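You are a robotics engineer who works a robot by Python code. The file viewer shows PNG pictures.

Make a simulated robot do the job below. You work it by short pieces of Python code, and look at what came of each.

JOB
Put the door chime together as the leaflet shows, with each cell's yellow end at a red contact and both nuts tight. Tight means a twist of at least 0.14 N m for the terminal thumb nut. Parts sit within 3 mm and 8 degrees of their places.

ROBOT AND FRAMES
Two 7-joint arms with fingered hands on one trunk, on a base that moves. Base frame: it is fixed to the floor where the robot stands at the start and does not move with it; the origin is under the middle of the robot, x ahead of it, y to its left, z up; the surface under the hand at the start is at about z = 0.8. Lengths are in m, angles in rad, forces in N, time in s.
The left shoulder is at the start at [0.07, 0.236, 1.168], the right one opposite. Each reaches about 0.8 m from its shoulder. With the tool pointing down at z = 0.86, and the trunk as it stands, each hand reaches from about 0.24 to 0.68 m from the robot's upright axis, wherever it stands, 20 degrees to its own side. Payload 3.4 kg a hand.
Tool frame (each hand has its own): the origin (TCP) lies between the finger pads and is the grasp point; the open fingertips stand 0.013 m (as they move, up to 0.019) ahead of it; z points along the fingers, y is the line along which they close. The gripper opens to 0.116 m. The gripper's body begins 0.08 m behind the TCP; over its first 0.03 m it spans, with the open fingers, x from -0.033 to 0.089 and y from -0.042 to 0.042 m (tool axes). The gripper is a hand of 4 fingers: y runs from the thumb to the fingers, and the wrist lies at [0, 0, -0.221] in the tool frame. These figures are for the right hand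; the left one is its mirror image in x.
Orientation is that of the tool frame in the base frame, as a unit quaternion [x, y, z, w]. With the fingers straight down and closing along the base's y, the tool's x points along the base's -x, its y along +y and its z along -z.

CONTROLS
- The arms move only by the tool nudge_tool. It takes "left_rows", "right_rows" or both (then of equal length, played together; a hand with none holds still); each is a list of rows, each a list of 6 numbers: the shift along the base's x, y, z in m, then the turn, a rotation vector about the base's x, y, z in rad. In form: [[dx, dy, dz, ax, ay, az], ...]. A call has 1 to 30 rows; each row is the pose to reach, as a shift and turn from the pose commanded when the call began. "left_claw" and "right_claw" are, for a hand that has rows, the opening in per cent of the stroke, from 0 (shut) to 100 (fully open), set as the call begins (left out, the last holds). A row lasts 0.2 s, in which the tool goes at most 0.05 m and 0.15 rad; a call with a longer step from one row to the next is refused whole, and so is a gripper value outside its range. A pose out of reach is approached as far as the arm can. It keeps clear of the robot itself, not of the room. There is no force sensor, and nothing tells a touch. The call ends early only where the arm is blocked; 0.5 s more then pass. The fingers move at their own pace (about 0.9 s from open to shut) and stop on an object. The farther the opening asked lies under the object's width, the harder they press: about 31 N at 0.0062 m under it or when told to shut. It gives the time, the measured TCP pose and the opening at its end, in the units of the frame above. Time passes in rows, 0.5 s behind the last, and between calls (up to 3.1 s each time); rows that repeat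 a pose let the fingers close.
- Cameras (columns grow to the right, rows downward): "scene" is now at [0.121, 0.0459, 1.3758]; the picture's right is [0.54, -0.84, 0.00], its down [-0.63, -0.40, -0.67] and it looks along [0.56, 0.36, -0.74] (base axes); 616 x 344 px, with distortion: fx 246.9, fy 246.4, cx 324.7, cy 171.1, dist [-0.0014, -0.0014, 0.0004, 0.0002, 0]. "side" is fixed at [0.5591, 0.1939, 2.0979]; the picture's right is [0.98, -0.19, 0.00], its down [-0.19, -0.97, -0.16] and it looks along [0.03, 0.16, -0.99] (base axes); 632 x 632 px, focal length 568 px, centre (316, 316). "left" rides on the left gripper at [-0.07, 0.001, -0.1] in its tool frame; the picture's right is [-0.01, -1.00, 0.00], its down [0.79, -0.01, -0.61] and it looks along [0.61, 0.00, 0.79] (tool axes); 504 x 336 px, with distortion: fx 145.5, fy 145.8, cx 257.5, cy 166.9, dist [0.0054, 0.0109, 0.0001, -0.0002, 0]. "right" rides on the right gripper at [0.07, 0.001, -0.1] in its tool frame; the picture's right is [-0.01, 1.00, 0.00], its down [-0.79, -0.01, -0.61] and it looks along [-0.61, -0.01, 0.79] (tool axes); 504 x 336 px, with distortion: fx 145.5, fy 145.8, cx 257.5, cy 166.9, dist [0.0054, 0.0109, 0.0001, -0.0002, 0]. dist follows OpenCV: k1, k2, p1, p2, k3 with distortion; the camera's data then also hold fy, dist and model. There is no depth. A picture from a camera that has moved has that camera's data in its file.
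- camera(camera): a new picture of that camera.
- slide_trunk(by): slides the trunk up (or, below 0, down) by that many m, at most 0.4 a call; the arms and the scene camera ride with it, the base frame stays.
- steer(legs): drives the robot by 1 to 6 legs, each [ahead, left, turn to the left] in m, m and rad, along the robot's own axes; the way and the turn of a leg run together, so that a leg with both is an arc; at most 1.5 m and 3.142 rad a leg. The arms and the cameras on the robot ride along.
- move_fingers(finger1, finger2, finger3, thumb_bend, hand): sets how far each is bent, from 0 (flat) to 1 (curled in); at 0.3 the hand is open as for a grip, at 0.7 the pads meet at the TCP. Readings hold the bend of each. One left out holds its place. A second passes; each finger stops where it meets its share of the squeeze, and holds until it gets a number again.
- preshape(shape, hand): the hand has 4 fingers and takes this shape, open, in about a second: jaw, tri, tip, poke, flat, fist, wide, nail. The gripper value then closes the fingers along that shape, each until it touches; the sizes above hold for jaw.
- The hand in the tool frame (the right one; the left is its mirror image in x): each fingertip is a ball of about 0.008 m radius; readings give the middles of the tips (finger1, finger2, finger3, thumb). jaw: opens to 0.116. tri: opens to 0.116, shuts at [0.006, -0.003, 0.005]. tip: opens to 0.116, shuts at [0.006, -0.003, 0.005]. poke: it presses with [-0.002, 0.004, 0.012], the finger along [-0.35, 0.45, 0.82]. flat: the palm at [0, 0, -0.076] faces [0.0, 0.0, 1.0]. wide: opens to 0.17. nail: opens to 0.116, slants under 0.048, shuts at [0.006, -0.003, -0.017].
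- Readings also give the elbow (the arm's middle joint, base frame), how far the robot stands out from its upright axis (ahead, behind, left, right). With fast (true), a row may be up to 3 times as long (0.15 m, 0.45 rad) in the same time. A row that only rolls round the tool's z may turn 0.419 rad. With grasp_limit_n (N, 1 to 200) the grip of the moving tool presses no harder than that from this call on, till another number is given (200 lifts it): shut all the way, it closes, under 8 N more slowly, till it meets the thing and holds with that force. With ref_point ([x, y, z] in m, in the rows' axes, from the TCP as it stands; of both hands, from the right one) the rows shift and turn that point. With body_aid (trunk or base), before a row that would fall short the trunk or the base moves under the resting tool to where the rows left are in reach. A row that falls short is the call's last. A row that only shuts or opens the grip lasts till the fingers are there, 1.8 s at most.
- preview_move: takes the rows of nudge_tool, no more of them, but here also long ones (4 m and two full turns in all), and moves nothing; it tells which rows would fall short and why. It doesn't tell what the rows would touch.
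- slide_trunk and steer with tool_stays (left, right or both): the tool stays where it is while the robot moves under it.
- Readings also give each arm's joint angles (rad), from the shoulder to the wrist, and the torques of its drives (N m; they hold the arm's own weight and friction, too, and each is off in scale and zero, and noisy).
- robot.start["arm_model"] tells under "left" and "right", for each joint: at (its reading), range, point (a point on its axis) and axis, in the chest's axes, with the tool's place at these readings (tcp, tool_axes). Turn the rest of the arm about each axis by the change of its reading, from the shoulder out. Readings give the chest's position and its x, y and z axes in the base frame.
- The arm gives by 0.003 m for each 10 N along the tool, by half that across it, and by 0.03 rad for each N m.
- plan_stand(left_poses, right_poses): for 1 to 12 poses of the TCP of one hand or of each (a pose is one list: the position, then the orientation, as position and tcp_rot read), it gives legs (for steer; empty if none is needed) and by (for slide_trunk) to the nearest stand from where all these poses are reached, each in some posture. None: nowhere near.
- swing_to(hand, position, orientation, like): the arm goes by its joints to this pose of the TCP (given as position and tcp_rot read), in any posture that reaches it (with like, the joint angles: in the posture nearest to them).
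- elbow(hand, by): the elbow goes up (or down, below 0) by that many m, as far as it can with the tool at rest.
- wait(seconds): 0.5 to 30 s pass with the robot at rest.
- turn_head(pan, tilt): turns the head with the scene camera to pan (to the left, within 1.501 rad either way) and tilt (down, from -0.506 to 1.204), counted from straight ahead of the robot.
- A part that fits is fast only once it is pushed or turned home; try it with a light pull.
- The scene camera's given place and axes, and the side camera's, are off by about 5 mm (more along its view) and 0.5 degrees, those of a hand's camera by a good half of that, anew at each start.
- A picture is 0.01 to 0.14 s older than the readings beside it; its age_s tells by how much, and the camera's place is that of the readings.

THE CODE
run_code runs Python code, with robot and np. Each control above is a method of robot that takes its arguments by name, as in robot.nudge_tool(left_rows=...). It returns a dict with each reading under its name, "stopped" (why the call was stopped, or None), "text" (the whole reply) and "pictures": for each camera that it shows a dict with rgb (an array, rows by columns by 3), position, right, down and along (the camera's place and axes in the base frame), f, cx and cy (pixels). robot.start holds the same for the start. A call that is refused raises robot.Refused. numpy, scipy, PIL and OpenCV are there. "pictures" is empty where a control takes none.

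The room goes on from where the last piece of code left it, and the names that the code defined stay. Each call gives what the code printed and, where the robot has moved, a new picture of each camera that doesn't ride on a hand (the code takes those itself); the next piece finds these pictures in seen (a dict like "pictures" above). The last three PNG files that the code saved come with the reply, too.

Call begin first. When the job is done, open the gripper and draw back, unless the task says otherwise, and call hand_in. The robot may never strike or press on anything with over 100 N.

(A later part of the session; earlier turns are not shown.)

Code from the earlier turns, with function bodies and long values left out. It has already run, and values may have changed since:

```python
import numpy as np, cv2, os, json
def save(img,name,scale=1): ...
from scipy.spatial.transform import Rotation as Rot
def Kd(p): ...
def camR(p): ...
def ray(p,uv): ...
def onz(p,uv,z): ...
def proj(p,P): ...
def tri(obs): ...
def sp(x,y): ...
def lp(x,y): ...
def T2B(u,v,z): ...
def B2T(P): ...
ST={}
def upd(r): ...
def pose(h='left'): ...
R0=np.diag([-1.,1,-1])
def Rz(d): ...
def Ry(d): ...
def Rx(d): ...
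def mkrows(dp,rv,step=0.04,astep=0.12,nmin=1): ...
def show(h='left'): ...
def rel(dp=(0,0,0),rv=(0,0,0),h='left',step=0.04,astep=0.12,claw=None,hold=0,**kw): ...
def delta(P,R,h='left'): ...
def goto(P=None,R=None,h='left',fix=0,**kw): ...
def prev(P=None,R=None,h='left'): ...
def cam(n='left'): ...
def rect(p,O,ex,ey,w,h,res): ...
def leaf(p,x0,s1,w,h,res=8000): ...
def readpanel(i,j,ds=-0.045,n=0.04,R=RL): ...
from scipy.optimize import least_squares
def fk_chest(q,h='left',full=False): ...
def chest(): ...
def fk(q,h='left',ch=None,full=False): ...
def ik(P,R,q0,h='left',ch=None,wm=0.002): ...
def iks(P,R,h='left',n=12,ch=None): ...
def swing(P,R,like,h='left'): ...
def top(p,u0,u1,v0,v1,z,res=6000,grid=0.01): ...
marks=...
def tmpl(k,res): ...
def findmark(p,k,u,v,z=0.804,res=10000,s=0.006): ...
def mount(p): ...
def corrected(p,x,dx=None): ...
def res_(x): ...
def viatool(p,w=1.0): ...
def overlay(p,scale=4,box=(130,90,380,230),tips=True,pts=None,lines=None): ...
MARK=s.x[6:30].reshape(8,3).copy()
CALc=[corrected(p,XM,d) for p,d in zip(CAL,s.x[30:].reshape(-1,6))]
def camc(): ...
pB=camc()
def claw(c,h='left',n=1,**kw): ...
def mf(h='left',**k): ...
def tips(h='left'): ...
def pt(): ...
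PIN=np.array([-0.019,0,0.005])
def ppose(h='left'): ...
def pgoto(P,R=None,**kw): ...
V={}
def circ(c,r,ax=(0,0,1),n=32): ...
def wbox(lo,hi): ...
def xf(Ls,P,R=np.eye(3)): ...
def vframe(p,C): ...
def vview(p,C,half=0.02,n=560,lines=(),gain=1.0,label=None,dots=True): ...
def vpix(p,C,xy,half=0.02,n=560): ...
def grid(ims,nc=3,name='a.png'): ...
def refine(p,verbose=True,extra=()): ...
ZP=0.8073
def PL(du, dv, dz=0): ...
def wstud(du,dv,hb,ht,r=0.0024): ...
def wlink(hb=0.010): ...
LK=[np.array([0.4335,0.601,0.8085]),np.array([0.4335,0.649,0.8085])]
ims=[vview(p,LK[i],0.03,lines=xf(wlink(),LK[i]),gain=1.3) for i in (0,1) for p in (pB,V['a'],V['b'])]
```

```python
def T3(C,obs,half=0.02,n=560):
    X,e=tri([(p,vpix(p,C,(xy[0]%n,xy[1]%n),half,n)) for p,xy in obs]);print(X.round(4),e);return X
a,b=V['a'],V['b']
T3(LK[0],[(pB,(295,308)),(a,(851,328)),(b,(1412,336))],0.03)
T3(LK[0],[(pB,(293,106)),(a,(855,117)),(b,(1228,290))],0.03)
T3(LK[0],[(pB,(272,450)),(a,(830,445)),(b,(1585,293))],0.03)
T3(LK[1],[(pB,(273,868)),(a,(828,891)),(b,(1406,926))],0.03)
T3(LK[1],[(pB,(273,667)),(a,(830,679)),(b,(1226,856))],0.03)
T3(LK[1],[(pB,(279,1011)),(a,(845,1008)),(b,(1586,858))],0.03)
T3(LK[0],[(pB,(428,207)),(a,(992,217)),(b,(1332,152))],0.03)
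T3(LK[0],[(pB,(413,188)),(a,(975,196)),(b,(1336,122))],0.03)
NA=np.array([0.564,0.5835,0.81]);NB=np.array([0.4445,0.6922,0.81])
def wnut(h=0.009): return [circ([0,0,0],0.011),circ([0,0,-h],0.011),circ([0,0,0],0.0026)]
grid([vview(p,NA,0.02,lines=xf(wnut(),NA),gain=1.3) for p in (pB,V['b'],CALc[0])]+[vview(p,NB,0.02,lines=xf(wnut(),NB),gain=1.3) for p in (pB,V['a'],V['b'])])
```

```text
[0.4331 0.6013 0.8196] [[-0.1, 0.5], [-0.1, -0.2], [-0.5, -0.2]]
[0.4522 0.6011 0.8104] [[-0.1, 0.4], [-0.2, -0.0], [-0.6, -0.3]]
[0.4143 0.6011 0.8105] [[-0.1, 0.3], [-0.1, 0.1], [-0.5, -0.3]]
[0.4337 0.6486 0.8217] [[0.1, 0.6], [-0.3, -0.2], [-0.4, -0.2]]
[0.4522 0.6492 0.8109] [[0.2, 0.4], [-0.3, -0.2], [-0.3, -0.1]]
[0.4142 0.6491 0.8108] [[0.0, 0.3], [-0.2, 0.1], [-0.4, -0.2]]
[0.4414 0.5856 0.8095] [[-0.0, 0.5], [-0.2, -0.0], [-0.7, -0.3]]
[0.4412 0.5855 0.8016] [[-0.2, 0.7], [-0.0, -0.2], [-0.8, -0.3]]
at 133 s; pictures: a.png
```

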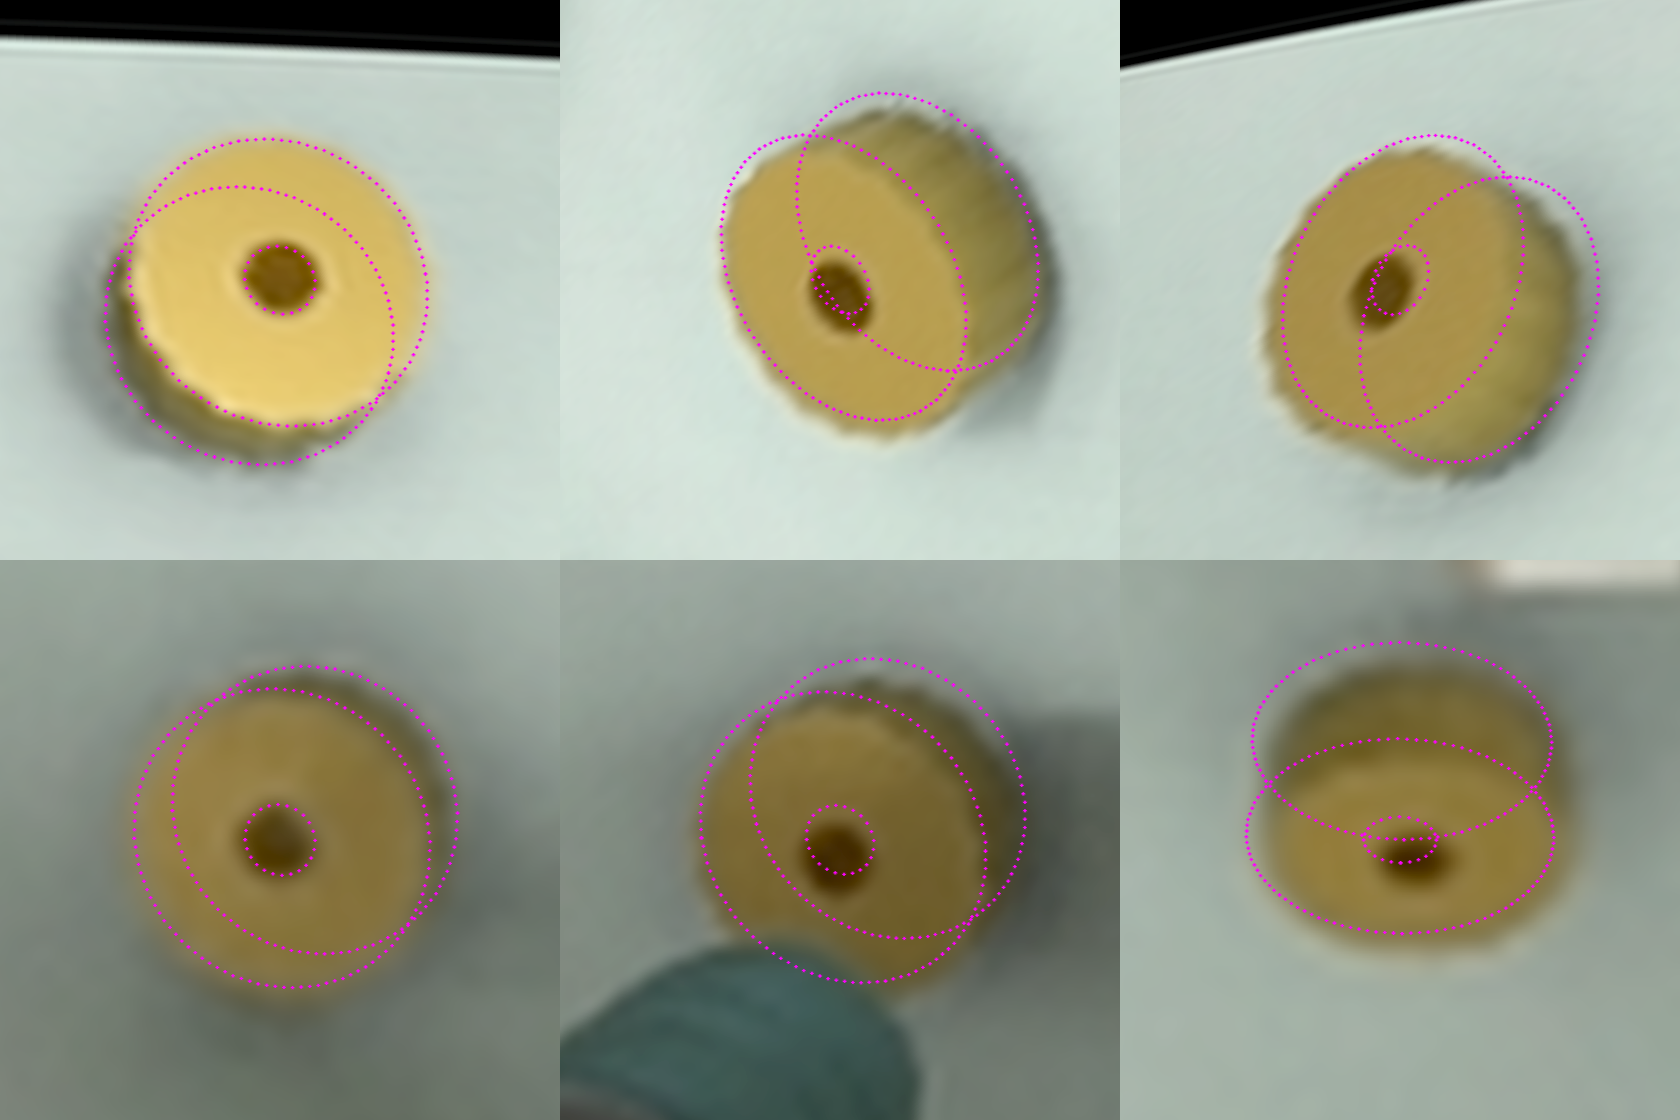

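```python
pgoto([0.46,0.42,0.90],R0)
mf(finger1=0.62,thumb_bend=0.62);pt()
pgoto([0.487,0.715,0.88],R0)
pgoto([0.487,0.715,0.816],R0,step=0.02,fix=1);show()
def tipw():
    P,R=pose();return P+tips()[[0,3]]@R.T
z=ppose()[0][2]
for i in range(10):
    rel([0,0,-0.001]);z-=0.001
    p=camc()
    print('cmd %.4f meas %.4f cam %.4f'%(z,ppose()[0][2],(p['tool'][0]+p['tool'][1]@PIN)[2]),'tips',tipw()[:,2].round(4),tips()[[0,3],1].round(4),ST['left_joint torques'])
rel([0,0,0.02]);show()
```

```text
0.0263 [0.61, 1.0, 0.84, 0.63] [[-19.0, 21.1, 4.8], [18.9, -19.0, -43.8], [19.2, 12.5, -15.7], [-19.3, -19.9, 5.4]]
left P [0.4675 0.7155 0.8227] rpy [ 0.05 -0.47  0.08] w 0.0249 q [0.843, 1.379, -1.166, 1.868, -1.794, 1.304, -1.079] stop None
cmd 0.8169 meas 0.8179 cam 0.8170 tips [0.8187 0.8175] [ 0.0198 -0.0199] [6.52, 5.29, 5.5, 1.3, -0.03, -0.11, 0.11]
cmd 0.8159 meas 0.8149 cam 0.8149 tips [0.8156 0.8145] [ 0.0198 -0.0199] [6.85, 5.75, 5.52, 1.06, -0.02, -0.08, -0.01]
cmd 0.8149 meas 0.8129 cam 0.8129 tips [0.8137 0.8125] [ 0.0198 -0.0199] [6.84, 5.65, 5.21, 0.94, -0.03, -0.12, 0.03]
cmd 0.8139 meas 0.8127 cam 0.8127 tips [0.8135 0.8123] [ 0.0198 -0.0199] [6.74, 5.62, 5.38, 1.06, -0.05, -0.12, 0.1]
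cmd 0.8129 meas 0.8133 cam 0.8135 tips [0.8141 0.8129] [ 0.0198 -0.0199] [6.68, 5.48, 5.13, 1.16, -0.03, -0.16, 0.1]
cmd 0.8119 meas 0.8107 cam 0.8104 tips [0.8115 0.8103] [ 0.0198 -0.0199] [6.85, 6.59, 5.11, 0.97, -0.04, -0.1, 0.02]
cmd 0.8109 meas 0.8105 cam 0.8102 tips [0.8113 0.8101] [ 0.0198 -0.0199] [6.77, 5.4, 5.02, 1.06, -0.07, -0.11, 0.1]
cmd 0.8099 meas 0.8094 cam 0.8090 tips [0.8102 0.8098] [ 0.0198 -0.0197] [6.55, 6.44, 5.27, 1.21, -0.02, -0.06, 0.05]
cmd 0.8089 meas 0.8096 cam 0.8092 tips [0.8104 0.8091] [ 0.0198 -0.0199] [6.45, 5.27, 4.76, 0.93, 0.1, -0.06, 0.02]
cmd 0.8079 meas 0.8094 cam 0.8090 tips [0.8094 0.81  ] [ 0.0192 -0.0197] [6.21, 4.67, 4.31, 1.45, 0.17, -0.08, 0.06]
left P [0.4681 0.7151 0.8316] rpy [ 0.05 -0.47  0.08] w 0.0242 q [0.85, 1.391, -1.152, 1.883, -1.784, 1.323, -1.079] stop None
at 147 s; pictures: scene, side
```

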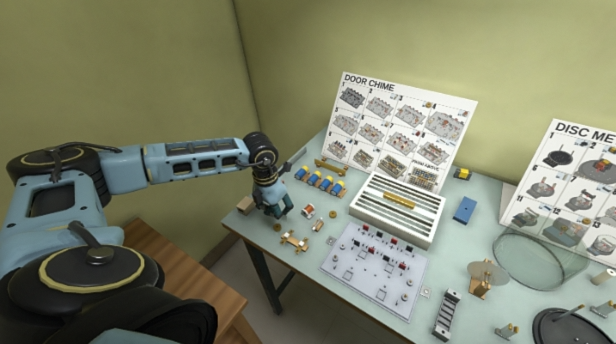

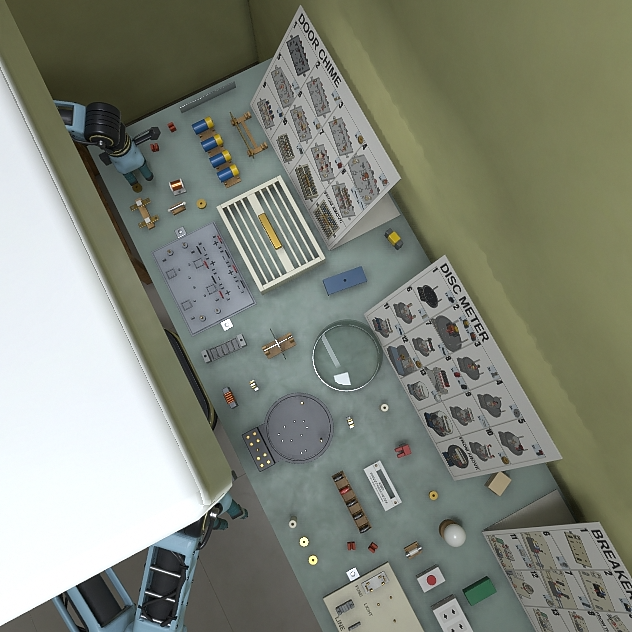

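```python
ZT=0.8014
def pinof(p): return p['tool'][0]+p['tool'][1]@PIN
def servo(P,R,tol=0.0004,n=4,off=None,ref=False,verbose=True,zfree=False):
    off=PIN if off is None else np.array(off)
    for i in range(n+1):
        p=camc()
        if ref: p=refine(p,False)
        Pt,Rt=p['tool'];cur=Pt+Rt@off
        e=np.array(P)-cur;rv=Rot.from_matrix(R@Rt.T).as_rotvec()
        if zfree: e[2]=0
        if verbose: print(' err',(e*1000).round(2),np.degrees(rv).round(2))
        if (np.abs(e[:2]).max()<tol and abs(e[2])<tol*1.5 and np.linalg.norm(rv)<0.008) or i==n: break
        if np.linalg.norm(rv)<0.005: rv=rv*0
        g=0.8 if np.linalg.norm(e)<0.002 else 1
        rel(g*e-np.cross(rv,Rt@off),rv,hold=1)
    return p
rel([0,0,0.03])
LK=[np.array([0.4332,0.6011,0.8095]),np.array([0.4332,0.6491,0.8095])]
pgoto(LK[0]+[0,0,0.035],R0)
p=servo(LK[0]+[0,0,0.022],R0)
i1=vview(p,LK[0],0.035,lines=xf(wlink(0.0115),LK[0]),gain=1.3)
p=servo(LK[0]+[0,0,0.0088],R0)
i2=vview(p,LK[0],0.035,lines=xf(wlink(0.0115),LK[0]),gain=1.3)
grid([i1,i2],2);pt()
```

```text
err [  1.15   0.29 -11.79] [-0.27 -0.34 -0.06]
 err [-0.43 -0.42  0.49] [ 0.16 -0.21  0.37]
 err [ 0.11  0.15 -0.26] [-0.14  0.16 -0.12]
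 err [  0.11   0.15 -13.46] [-0.14  0.16 -0.12]
 err [ 0.64 -0.26 -1.55] [-0.08  0.11 -0.11]
 err [-0.21  0.54  0.38] [-0.08  0.1  -0.11]
 err [-0.12  0.55  0.39] [-0.08  0.11 -0.11]
 err [-0.73 -0.63  0.72] [-0.12  0.2  -0.11]
0.0246 [0.62, 1.0, 0.84, 0.62] [[-19.1, 20.3, 4.6], [18.9, -19.0, -43.8], [19.2, 12.5, -15.7], [-18.9, -19.5, 5.4]]
at 153 s; pictures: scene, side, a.png
```

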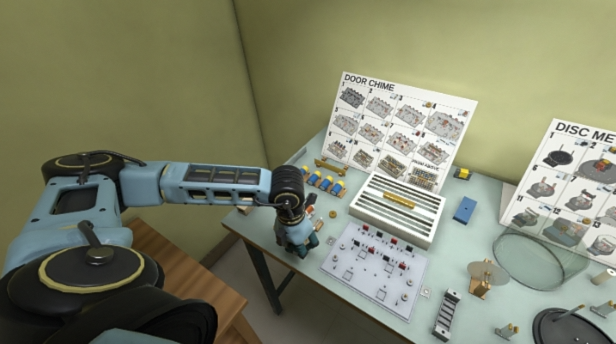

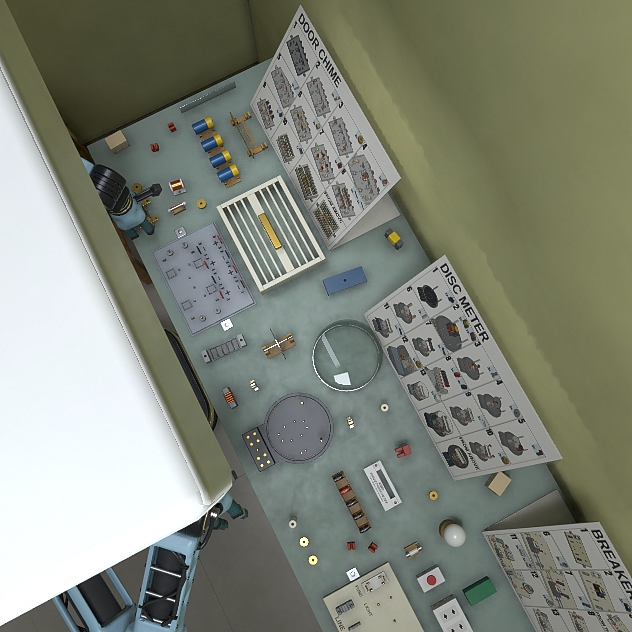

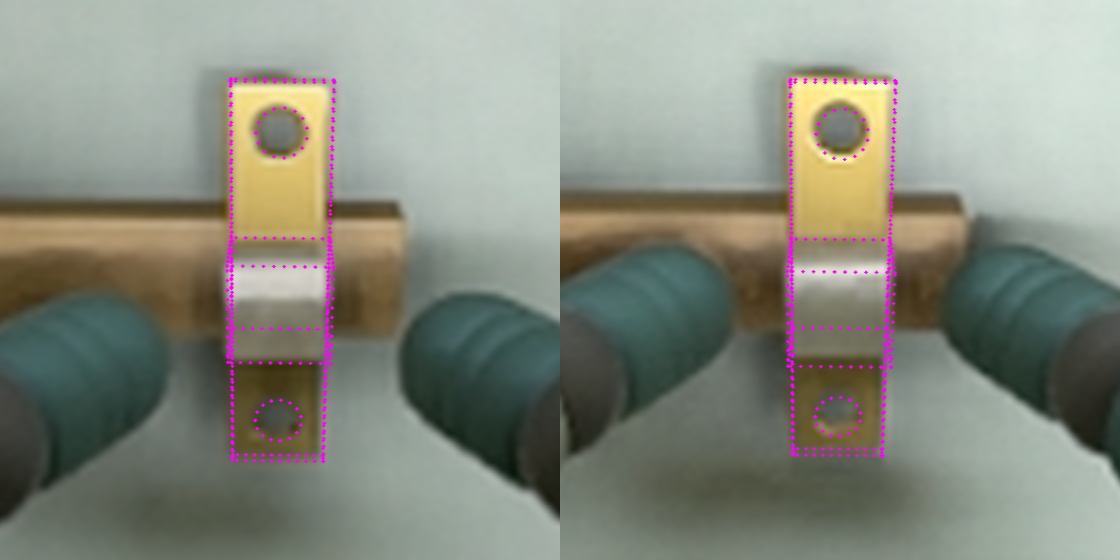

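```python
rel([0,0,0.025],grasp_limit_n=16);pt()
if abs(ST['left_bend'][1]-1)<0.03:
    p=servo(LK[0]+[0,0,0.014],R0,verbose=False)
    p=servo(LK[0]+[0,0,0.009],R0)
    mf(finger1=0.72,thumb_bend=0.72);pt()
    upd(robot.wait(seconds=1));pt()
    p1=camc()
    rel([0,0,0.02],step=0.005);pt()
    p2=camc()
    o=p1['tool'][1].T@(LK[0]-p1['tool'][0]);print(o)
    C2=p2['tool'][0]+p2['tool'][1]@o
    grid([vview(p1,LK[0],0.035,lines=xf(wlink(0.0115),LK[0]),gain=1.3),vview(p2,C2,0.035,lines=xf(wlink(0.0115),C2),gain=1.3)],2)
```

```text
0.0246 [0.62, 1.0, 0.84, 0.62] [[-19.1, 20.3, 4.6], [18.9, -19.0, -43.8], [19.2, 12.5, -15.7], [-18.9, -19.5, 5.4]]
 err [ 0.27  0.39 -4.7 ] [-0.17  0.12 -0.12]
 err [-0.3  -0.95  0.06] [-0.17  0.05 -0.1 ]
 err [-0.37 -0.9  -0.05] [-0.17  0.12 -0.09]
 err [ 0.48 -0.44  0.49] [-0.14  0.16 -0.05]
 err [ 0.58 -0.31  0.48] [-0.14  0.16 -0.04]
0.0082 [0.61, 1.0, 0.84, 0.76] [[-18.2, 21.2, 7.9], [18.9, -19.0, -43.8], [19.2, 12.5, -15.7], [-17.9, -0.9, 0.8]]
0.0078 [0.6, 1.0, 0.84, 0.78] [[-18.2, 21.2, 7.9], [18.9, -19.0, -43.8], [19.2, 12.5, -15.7], [-17.6, -0.2, -0.1]]
0.0 [0.7, 1.0, 0.84, 0.71] [[-18.8, 8.3, 3.6], [18.9, -19.0, -43.8], [19.2, 12.5, -15.7], [-17.8, -5.9, 4.5]]
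[-0.0196  0.0004  0.0159]
at 161 s; pictures: scene, side, a.png
```

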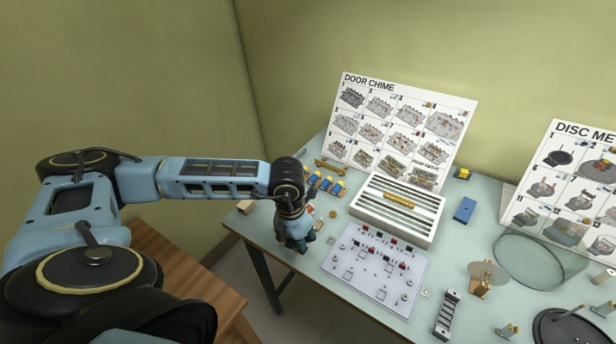

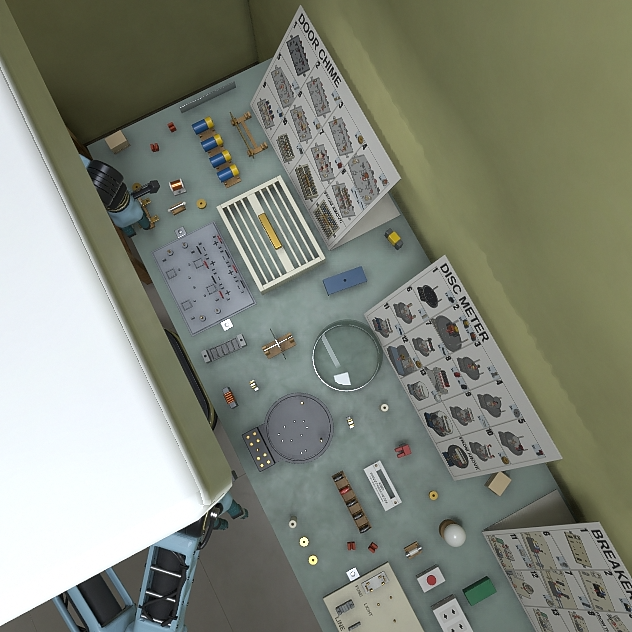

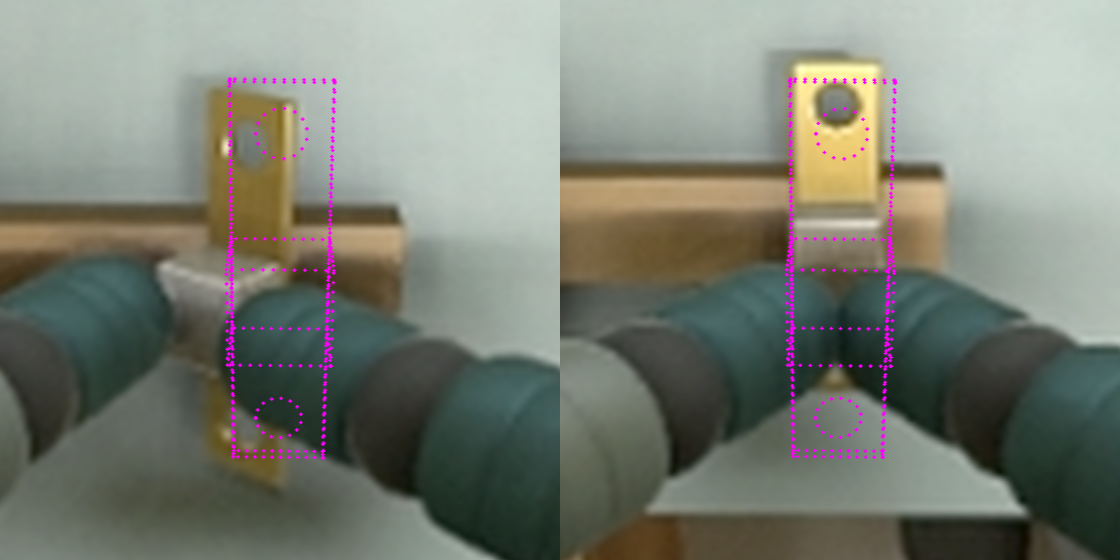

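```python
rel([0,0,0.01])
for b in (0.64,0.64,0.64):
    mf(finger1=b,thumb_bend=b);pt()
p=servo(LK[0]+[0,0,0.028],R0,n=2)
save(np.hstack([top(p,0.40,0.47,0.57,0.675,0.811,10000)]),'a.png')
```

```text
0.0179 [0.64, 1.0, 0.84, 0.65] [[-19.0, 16.4, 4.4], [18.9, -19.0, -43.8], [19.2, 12.5, -15.7], [-18.7, -16.4, 4.8]]
0.0181 [0.64, 1.0, 0.84, 0.65] [[-19.0, 16.4, 4.4], [18.9, -19.0, -43.8], [19.2, 12.5, -15.7], [-18.7, -16.4, 4.8]]
0.0181 [0.64, 1.0, 0.84, 0.65] [[-19.0, 16.4, 4.4], [18.9, -19.0, -43.8], [19.2, 12.5, -15.7], [-18.7, -16.4, 4.8]]
 err [  0.69   0.79 -10.86] [ 0.04 -0.17 -0.11]
 err [-1.31 -0.16 -0.37] [ 0.08 -0.29  0.01]
 err [-0.05  0.15  0.1 ] [-0.22  0.13 -0.1 ]
at 166 s; pictures: scene, side, a.png
```

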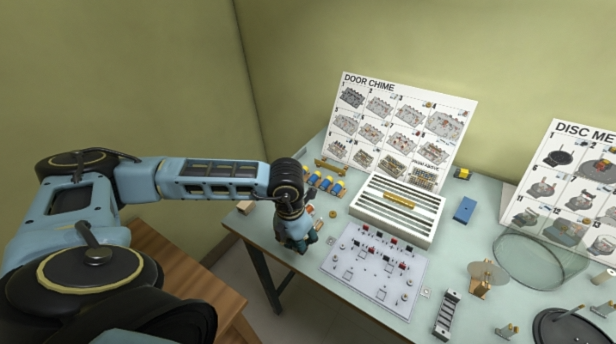

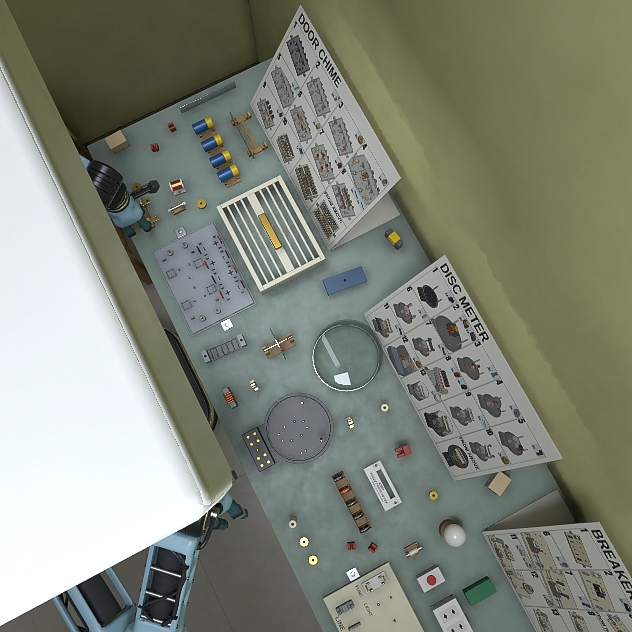

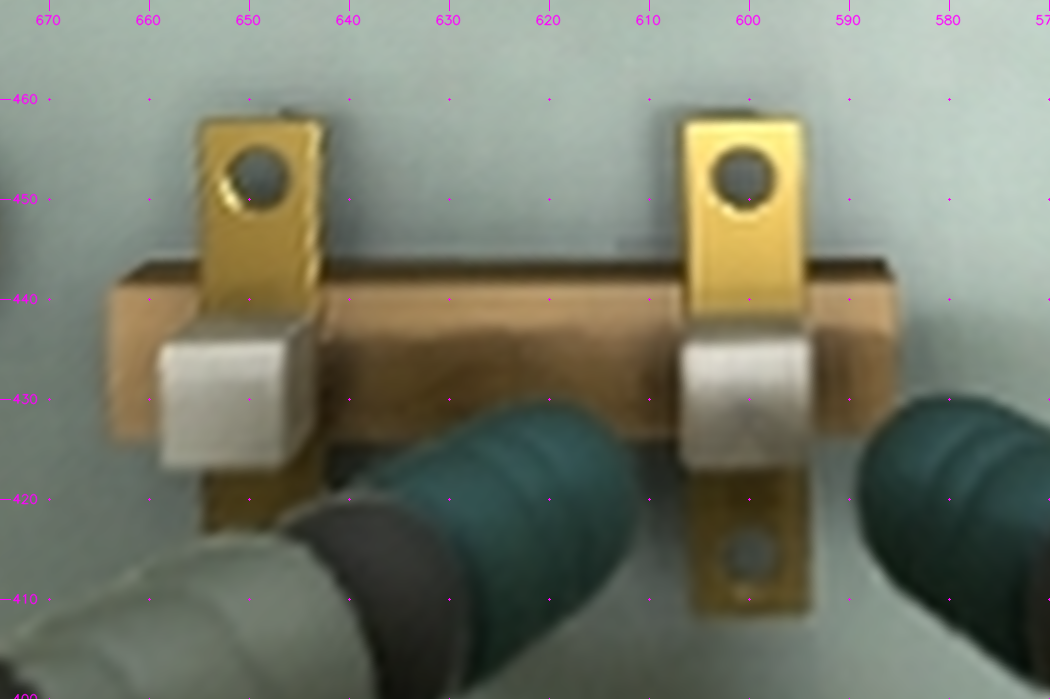

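```python
LK[0]=np.array([0.4334,0.6004,0.8095])
p=servo(LK[0]+[0,0,0.022],R0,n=2,verbose=False)
rel([0,0,-0.009],step=0.005)
p=servo(LK[0]+[0,0,0.0090],R0,n=5)
ims=[vview(p,LK[0],0.035,lines=xf(wlink(0.0105),LK[0]),gain=1.3)]
for b in (0.655,0.67,0.685):
    mf(finger1=b,thumb_bend=b);pt()
    p=camc();ims.append(vview(p,LK[0],0.035,lines=xf(wlink(0.0105),LK[0]),gain=1.3))
    t=tips()
    if abs(t[0,1]+t[3,1])>0.003: print('asym');break
print(pinof(p))
grid(ims,2)
```

```text
err [ 1.77 -0.43 -3.46] [-0.22  0.1  -0.01]
 err [-1.36 -1.37 -1.02] [-0.24  0.09 -0.04]
 err [-0.77  1.13 -0.09] [-0.17  0.12 -0.07]
 err [1.25 1.33 0.95] [-0.24  0.18 -0.08]
 err [-0.73 -0.67 -0.04] [ 0.18  0.41 -0.07]
 err [ 0.31  0.71 -0.54] [ 0.05 -0.32 -0.1 ]
0.016 [0.65, 1.0, 0.84, 0.65] [[-19.2, 14.3, 5.3], [18.9, -19.0, -43.8], [19.2, 12.5, -15.7], [-18.7, -15.6, 5.1]]
0.0104 [0.67, 1.0, 0.84, 0.68] [[-17.9, 12.4, 4.8], [18.9, -19.0, -43.8], [19.2, 12.5, -15.7], [-19.0, -12.9, 5.4]]
0.0086 [0.66, 1.0, 0.84, 0.69] [[-18.2, 13.4, 5.8], [18.9, -19.0, -43.8], [19.2, 12.5, -15.7], [-18.2, -9.5, 5.4]]
asym
[0.4332 0.5996 0.8191]
at 174 s; pictures: scene, side, a.png
```

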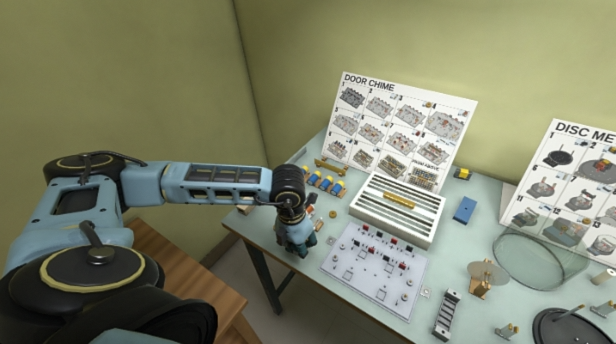

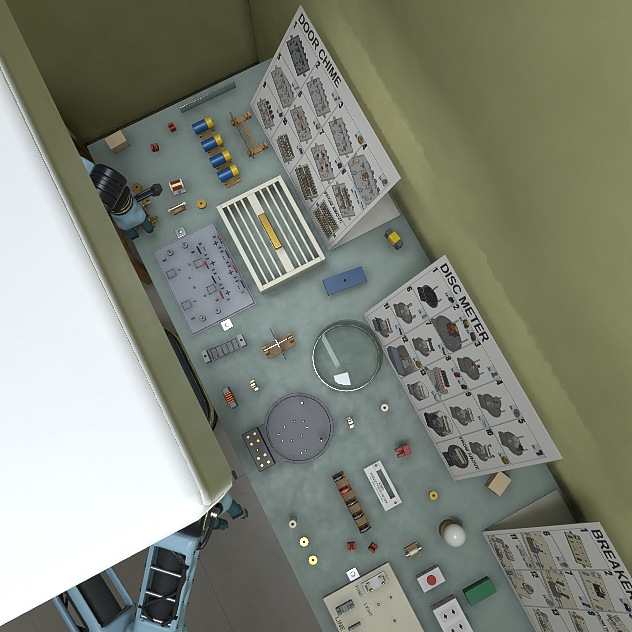

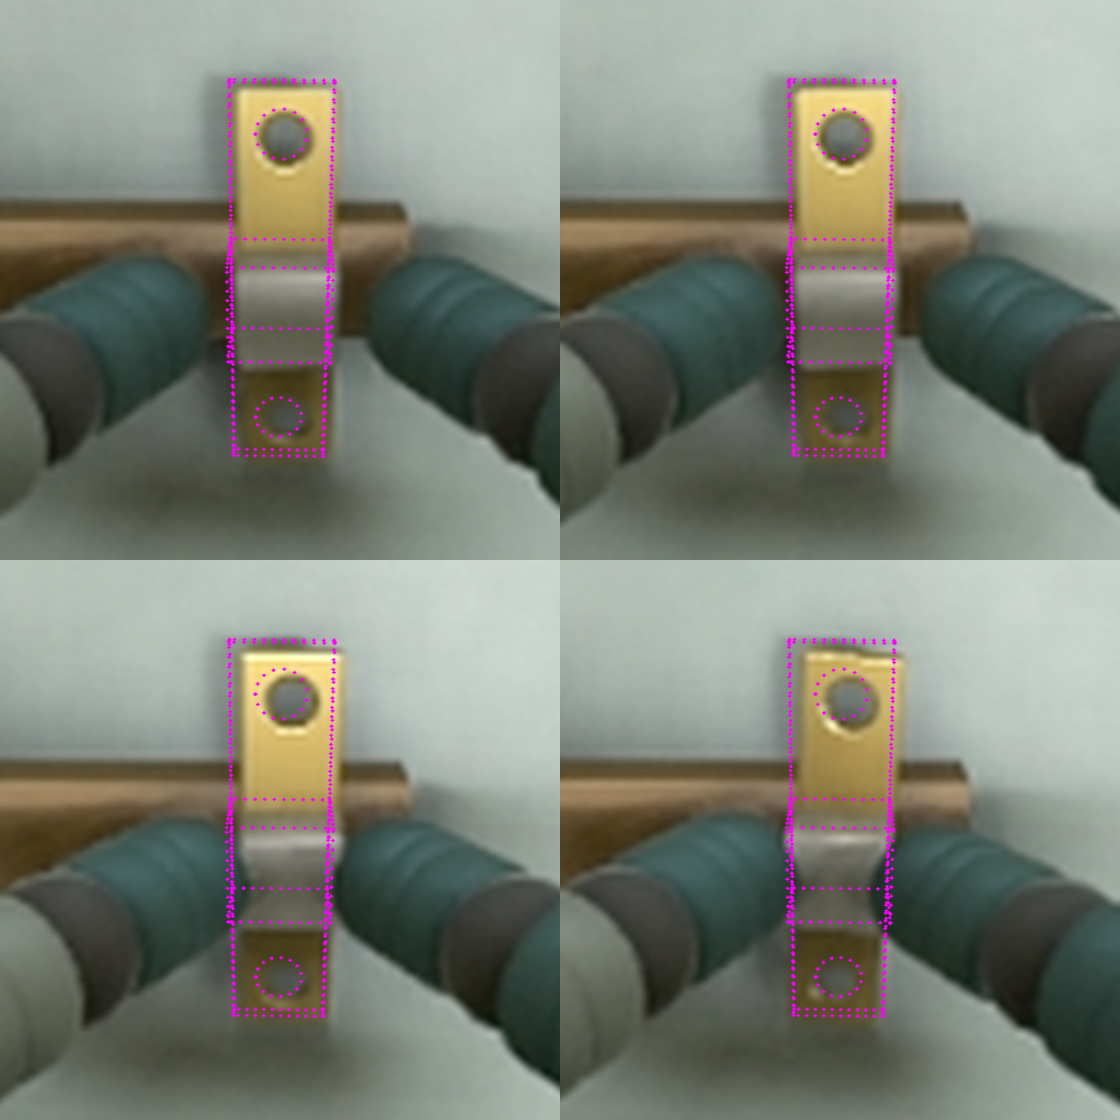

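```python
mf(finger1=0.66,thumb_bend=0.66);pt()
mf(finger1=0.635,thumb_bend=0.635);pt()
rel([0,0,0.03],step=0.01)
pgoto([0.47,0.44,0.85],R0,hold=2)
def rep(tag):
    raw=cam();p=camc();q=refine(p,False)
    print('%-14s'%tag,'read',(ppose()[0]*1000).round(2),'avg',(pinof(p)*1000).round(2),'vis',(pinof(q)*1000).round(2),'chest',np.array(ST['chest position']),'t',ST['time_s'])
rep('start')
for i in range(3): upd(robot.wait(seconds=1));rep('wait')
for i in range(4): rel([0,0,0]);rep('zero')
for i in range(4): rel([0.0005,0,0]);rep('+u .5')
for i in range(4): rel([0,0.0005,0],hold=4);rep('+v .5 hold')
for i in range(4): rel([-0.0005,0,0],hold=4);rep('-u .5 hold')
for i in range(4): rel([0,0,-0.001],hold=4);rep('-z 1 hold')
```

```text
0.0137 [0.66, 1.0, 0.84, 0.65] [[-19.1, 14.7, 5.6], [18.9, -19.0, -43.8], [19.2, 12.5, -15.7], [-19.5, -13.2, 4.1]]
0.0213 [0.63, 1.0, 0.84, 0.63] [[-18.7, 17.4, 4.3], [18.9, -19.0, -43.8], [19.2, 12.5, -15.7], [-19.1, -18.6, 4.3]]
start          read [470.97 439.98 850.59] avg [470.82 440.49 850.2 ] vis [470.29 440.49 850.35] chest [-0.0353  0.3323  1.1704] t 179.4
wait           read [470.9  440.11 850.49] avg [470.79 440.61 850.16] vis [470.21 440.57 850.33] chest [-0.0353  0.3323  1.1704] t 180.4
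wait           read [470.9  440.11 850.49] avg [470.74 440.63 850.16] vis [470.22 440.58 850.24] chest [-0.0353  0.3323  1.1704] t 181.4
wait           read [470.9  440.11 850.49] avg [470.79 440.61 850.16] vis [470.21 440.57 850.33] chest [-0.0353  0.3323  1.1704] t 182.4
zero           read [470.9  440.11 850.49] avg [470.74 440.63 850.16] vis [470.22 440.58 850.24] chest [-0.0353  0.3323  1.1704] t 182.6
zero           read [470.9  440.11 850.49] avg [470.74 440.63 850.16] vis [470.22 440.58 850.24] chest [-0.0353  0.3323  1.1704] t 182.9
zero           read [470.9  440.11 850.59] avg [470.74 440.63 850.21] vis [470.22 440.58 850.29] chest [-0.0353  0.3323  1.1704] t 183.2
zero           read [470.9  440.11 850.49] avg [470.74 440.63 850.16] vis [470.22 440.58 850.24] chest [-0.0353  0.3323  1.1704] t 183.5
+u .5          read [471.3  440.72 850.49] avg [471.43 440.64 850.95] vis [471.27 441.14 850.79] chest [-0.0353  0.3323  1.1704] t 184.1
+u .5          read [472.59 440.86 850.99] avg [472.41 440.9  850.83] vis [472.21 440.87 850.42] chest [-0.0353  0.3323  1.1704] t 184.5
+u .5          read [472.78 440.8  850.89] avg [472.55 440.81 850.78] vis [472.39 440.71 850.49] chest [-0.0353  0.3323  1.1704] t 184.7
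+u .5          read [473.81 440.39 852.49] avg [473.79 439.93 851.65] vis [473.31 439.85 851.12] chest [-0.0353  0.3323  1.1704] t 185.4
+v .5 hold     read [473.37 440.31 850.79] avg [473.41 440.56 850.39] vis [473.4  440.39 850.46] chest [-0.0353  0.3323  1.1704] t 186.5
+v .5 hold     read [473.2  442.55 851.19] avg [473.79 441.97 851.34] vis [473.29 441.42 851.06] chest [-0.0353  0.3323  1.1704] t 187.6
+v .5 hold     read [473.57 442.75 850.79] avg [474.2  442.16 850.94] vis [473.68 441.69 850.69] chest [-0.0353  0.3323  1.1704] t 188.7
+v .5 hold     read [475.52 442.28 851.59] avg [474.4  442.39 850.75] vis [473.53 442.71 850.36] chest [-0.0353  0.3323  1.1704] t 189.8
-u .5 hold     read [474.14 441.85 851.59] avg [473.28 442.04 851.32] vis [473.1  442.36 850.92] chest [-0.0353  0.3323  1.1704] t 190.9
-u .5 hold     read [474.14 441.85 851.49] avg [473.28 442.04 851.27] vis [473.1  442.36 850.87] chest [-0.0353  0.3323  1.1704] t 192.0
-u .5 hold     read [472.18 443.69 850.59] avg [472.28 443.52 850.5 ] vis [472.1  443.02 850.48] chest [-0.0353  0.3323  1.1704] t 193.1
-u .5 hold     read [471.59 442.4  851.49] avg [471.72 442.22 851.34] vis [471.36 442.44 850.62] chest [-0.0353  0.3323  1.1704] t 194.2
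-z 1 hold      read [471.96 442.61 851.09] avg [472.09 442.43 850.94] vis [471.75 442.64 850.2 ] chest [-0.0353  0.3323  1.1704] t 195.3
-z 1 hold      read [472.25 441.48 849.29] avg [471.72 442.45 849.45] vis [471.27 442.34 848.54] chest [-0.0353  0.3323  1.1704] t 196.4
-z 1 hold      read [472.65 441.77 848.89] avg [472.15 442.68 849.  ] vis [471.7  442.52 848.17] chest [-0.0353  0.3323  1.1704] t 197.5
-z 1 hold      read [470.97 443.11 847.09] avg [471.3  443.13 847.26] vis [471.75 442.57 846.64] chest [-0.0353  0.3323  1.1704] t 198.6
at 199 s; pictures: scene, side
```

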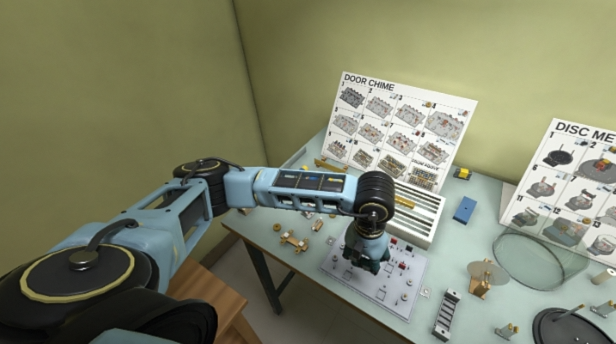

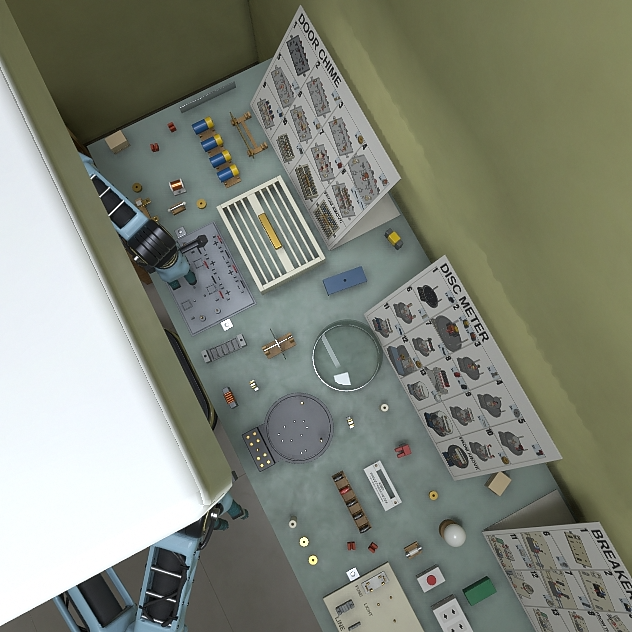

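```python
def glide(P,R,n=3,off=None,ref=False,verbose=True,tol=0.0005,extra=2,step=0.01):
    off=PIN if off is None else np.array(off);P=np.array(P,float)
    def meas():
        p=camc()
        if ref: p=refine(p,False)
        Pt,Rt=p['tool'];return p,Pt+Rt@off,Rt
    p,c,Rc=meas();cnt=1;s=c.copy()
    for i in range(n+extra):
        t=s+(P-s)*min(1,(i+1)/n)
        rv=Rot.from_matrix(R@Rc.T).as_rotvec()
        if np.linalg.norm(rv)<0.004: rv*=0
        r=rel(t-c-np.cross(rv,Rc@off),rv,hold=1,step=step);c=t.copy();Rc=Rot.from_rotvec(rv).as_matrix()@Rc
        p,m,Rm=meas();cnt+=1;k=max(1/cnt,0.4)
        c+=(m-c)*k;Rc=Rot.from_rotvec(k*Rot.from_matrix(Rm@Rc.T).as_rotvec()).as_matrix()@Rc
        if r['stopped']: break
        if i>=n-1 and np.abs(P-c).max()<tol*0.6 and np.abs(P-m).max()<tol*1.5: break
    if verbose: print('glide: meas-target',((m-P)*1000).round(2),'est',((c-P)*1000).round(2),'rot',Rot.from_matrix(Rm@R.T).as_rotvec(degrees=True).round(2),'n',i+1)
    return p
pgoto(LK[0]+[0,0,0.04],R0)
p=glide(LK[0]+[0,0,0.03],R0,n=2)
save(np.hstack([top(p,0.40,0.47,0.57,0.675,0.811,10000)]),'a.png')
```

```text
glide: meas-target [-0.09  0.09 -0.61] est [-0.04  0.04 -0.24] rot [-0.21 -0.04 -0.25] n 2
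at 202 s; pictures: scene, side, a.png
```

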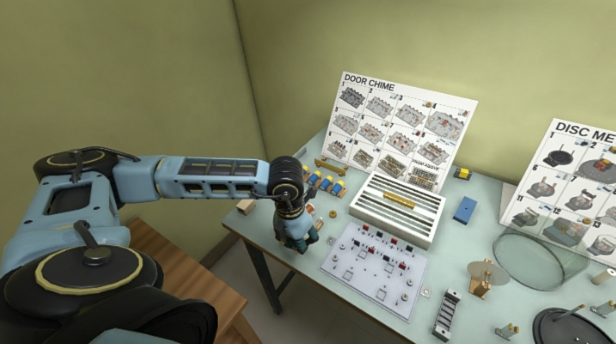

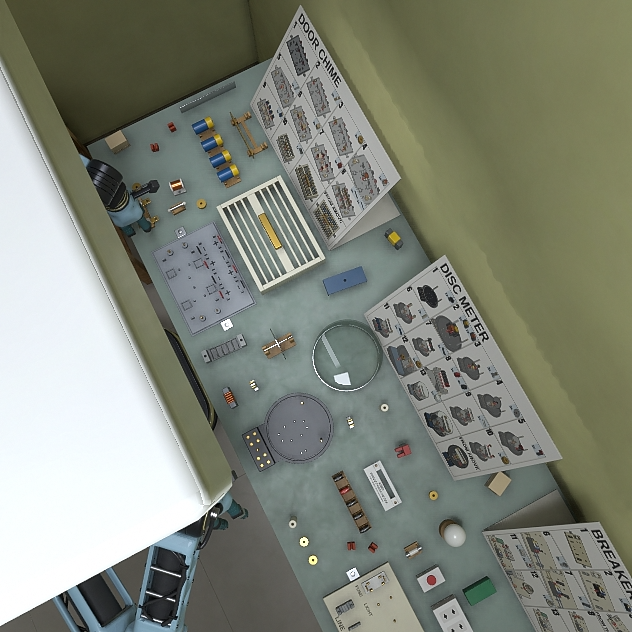

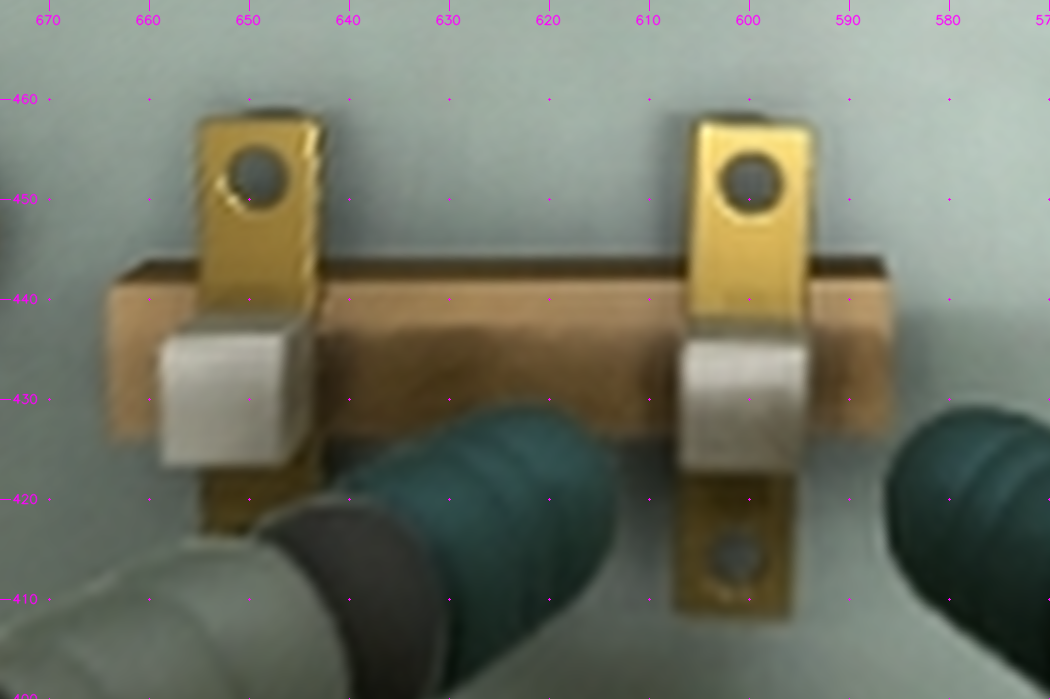

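```python
LK[0]=np.array([0.4331,0.6007,0.8095]);Rl=Rz(-2.2)
mf(finger1=0.64,thumb_bend=0.64)
p=glide(LK[0]+[0,0,0.0086],Rl@R0,n=5)
W=xf(wlink(0.0105),LK[0],Rl)
ims=[vview(p,LK[0],0.035,lines=W,gain=1.3)]
ok=True
for b in (0.652,0.662,0.672):
    mf(finger1=b,thumb_bend=b);pt()
    t=tips()
    if abs(t[0,1]+t[3,1])>0.003: print('asym');ok=False;break
p=camc();ims.append(vview(p,LK[0],0.035,lines=W,gain=1.3))
def inhand(p,P,R): 
    Pt,Rt=p['tool'];return Rt.T@(np.array(P)-Pt),Rt.T@R
def world(p,o):
    Pt,Rt=p['tool'];return Pt+Rt@o[0],Rt@o[1]
OH=inhand(p,LK[0],Rl)
if ok:
    rel([0,0,0.015],step=0.003);pt()
    p=camc();C,Rr=world(p,OH);ims.append(vview(p,C,0.035,lines=xf(wlink(0.0105),C,Rr),gain=1.3))
grid(ims,3)
```

```text
glide: meas-target [-0.7   0.16 -0.89] est [-0.28  0.06 -0.36] rot [ 0.12 -0.26 -0.01] n 7
0.0186 [0.63, 1.0, 0.84, 0.65] [[-19.0, 19.2, 3.9], [18.9, -19.0, -43.8], [19.2, 12.5, -15.7], [-18.6, -14.8, 3.9]]
asym
at 210 s; pictures: scene, side, a.png
```

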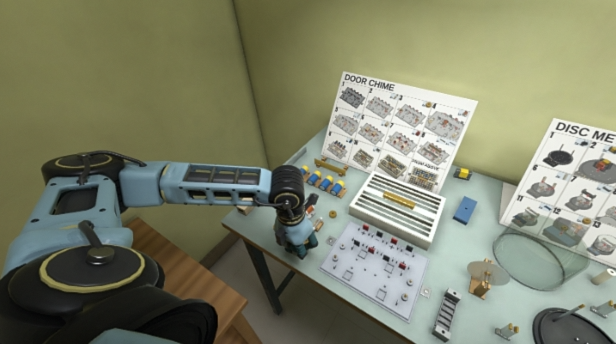

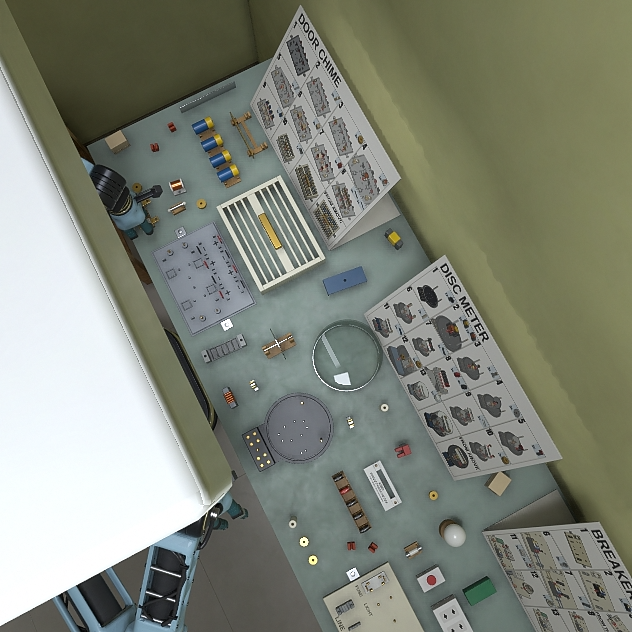

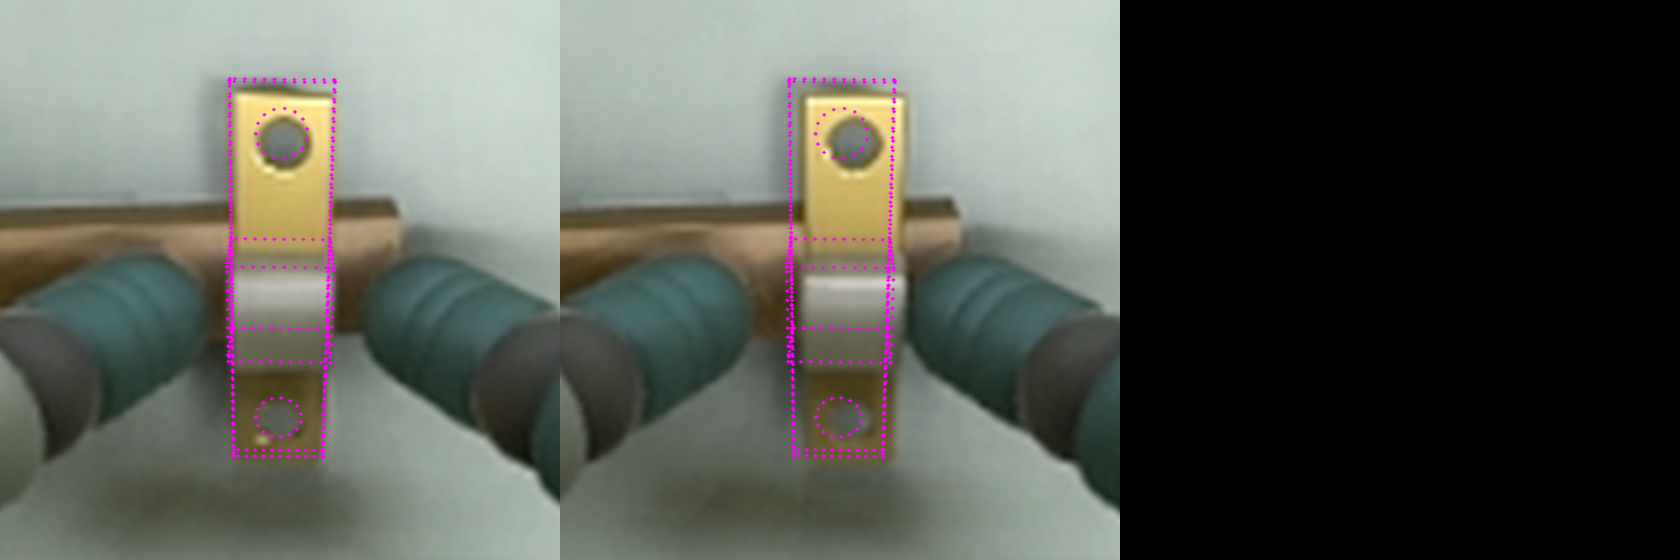

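```python
rel([0,0,0.004]);mf(finger1=0.62,thumb_bend=0.62);pt()
rel([0,0,0.012]);mf(finger1=0.64,thumb_bend=0.64);pt()
LK[0]=np.array([0.4328,0.5996,0.8095]);Rl=Rz(-2.6)
p=glide(LK[0]+[0,0,0.0095],Rl@R0,n=5)
W=xf(wlink(0.0105),LK[0],Rl)
ims=[vview(p,LK[0],0.035,lines=W,gain=1.3)]
mf(finger1=0.67,thumb_bend=0.67);pt()
p=camc();ims.append(vview(p,LK[0],0.035,lines=W,gain=1.3))
upd(robot.wait(seconds=1));pt()
p=camc();ims.append(vview(p,LK[0],0.035,lines=W,gain=1.3))
OH=inhand(p,LK[0],Rl)
grid(ims,3)
```

```text
0.0242 [0.62, 1.0, 0.84, 0.62] [[-19.3, 19.1, 4.8], [18.9, -19.0, -43.8], [19.2, 12.5, -15.7], [-19.0, -20.0, 3.6]]
0.0185 [0.64, 1.0, 0.84, 0.63] [[-18.6, 16.8, 5.5], [18.9, -19.0, -43.8], [19.2, 12.5, -15.7], [-19.3, -17.6, 4.2]]
glide: meas-target [-0.37  0.54 -0.31] est [-0.15  0.22 -0.12] rot [ 0.11 -0.05  0.37] n 5
0.0099 [0.67, 1.0, 0.84, 0.66] [[-19.5, 11.8, 5.0], [18.9, -19.0, -43.8], [19.2, 12.5, -15.7], [-17.4, -12.3, 4.2]]
0.0099 [0.67, 1.0, 0.84, 0.66] [[-19.5, 11.8, 5.0], [18.9, -19.0, -43.8], [19.2, 12.5, -15.7], [-17.4, -12.3, 4.2]]
at 218 s; pictures: scene, side, a.png
```

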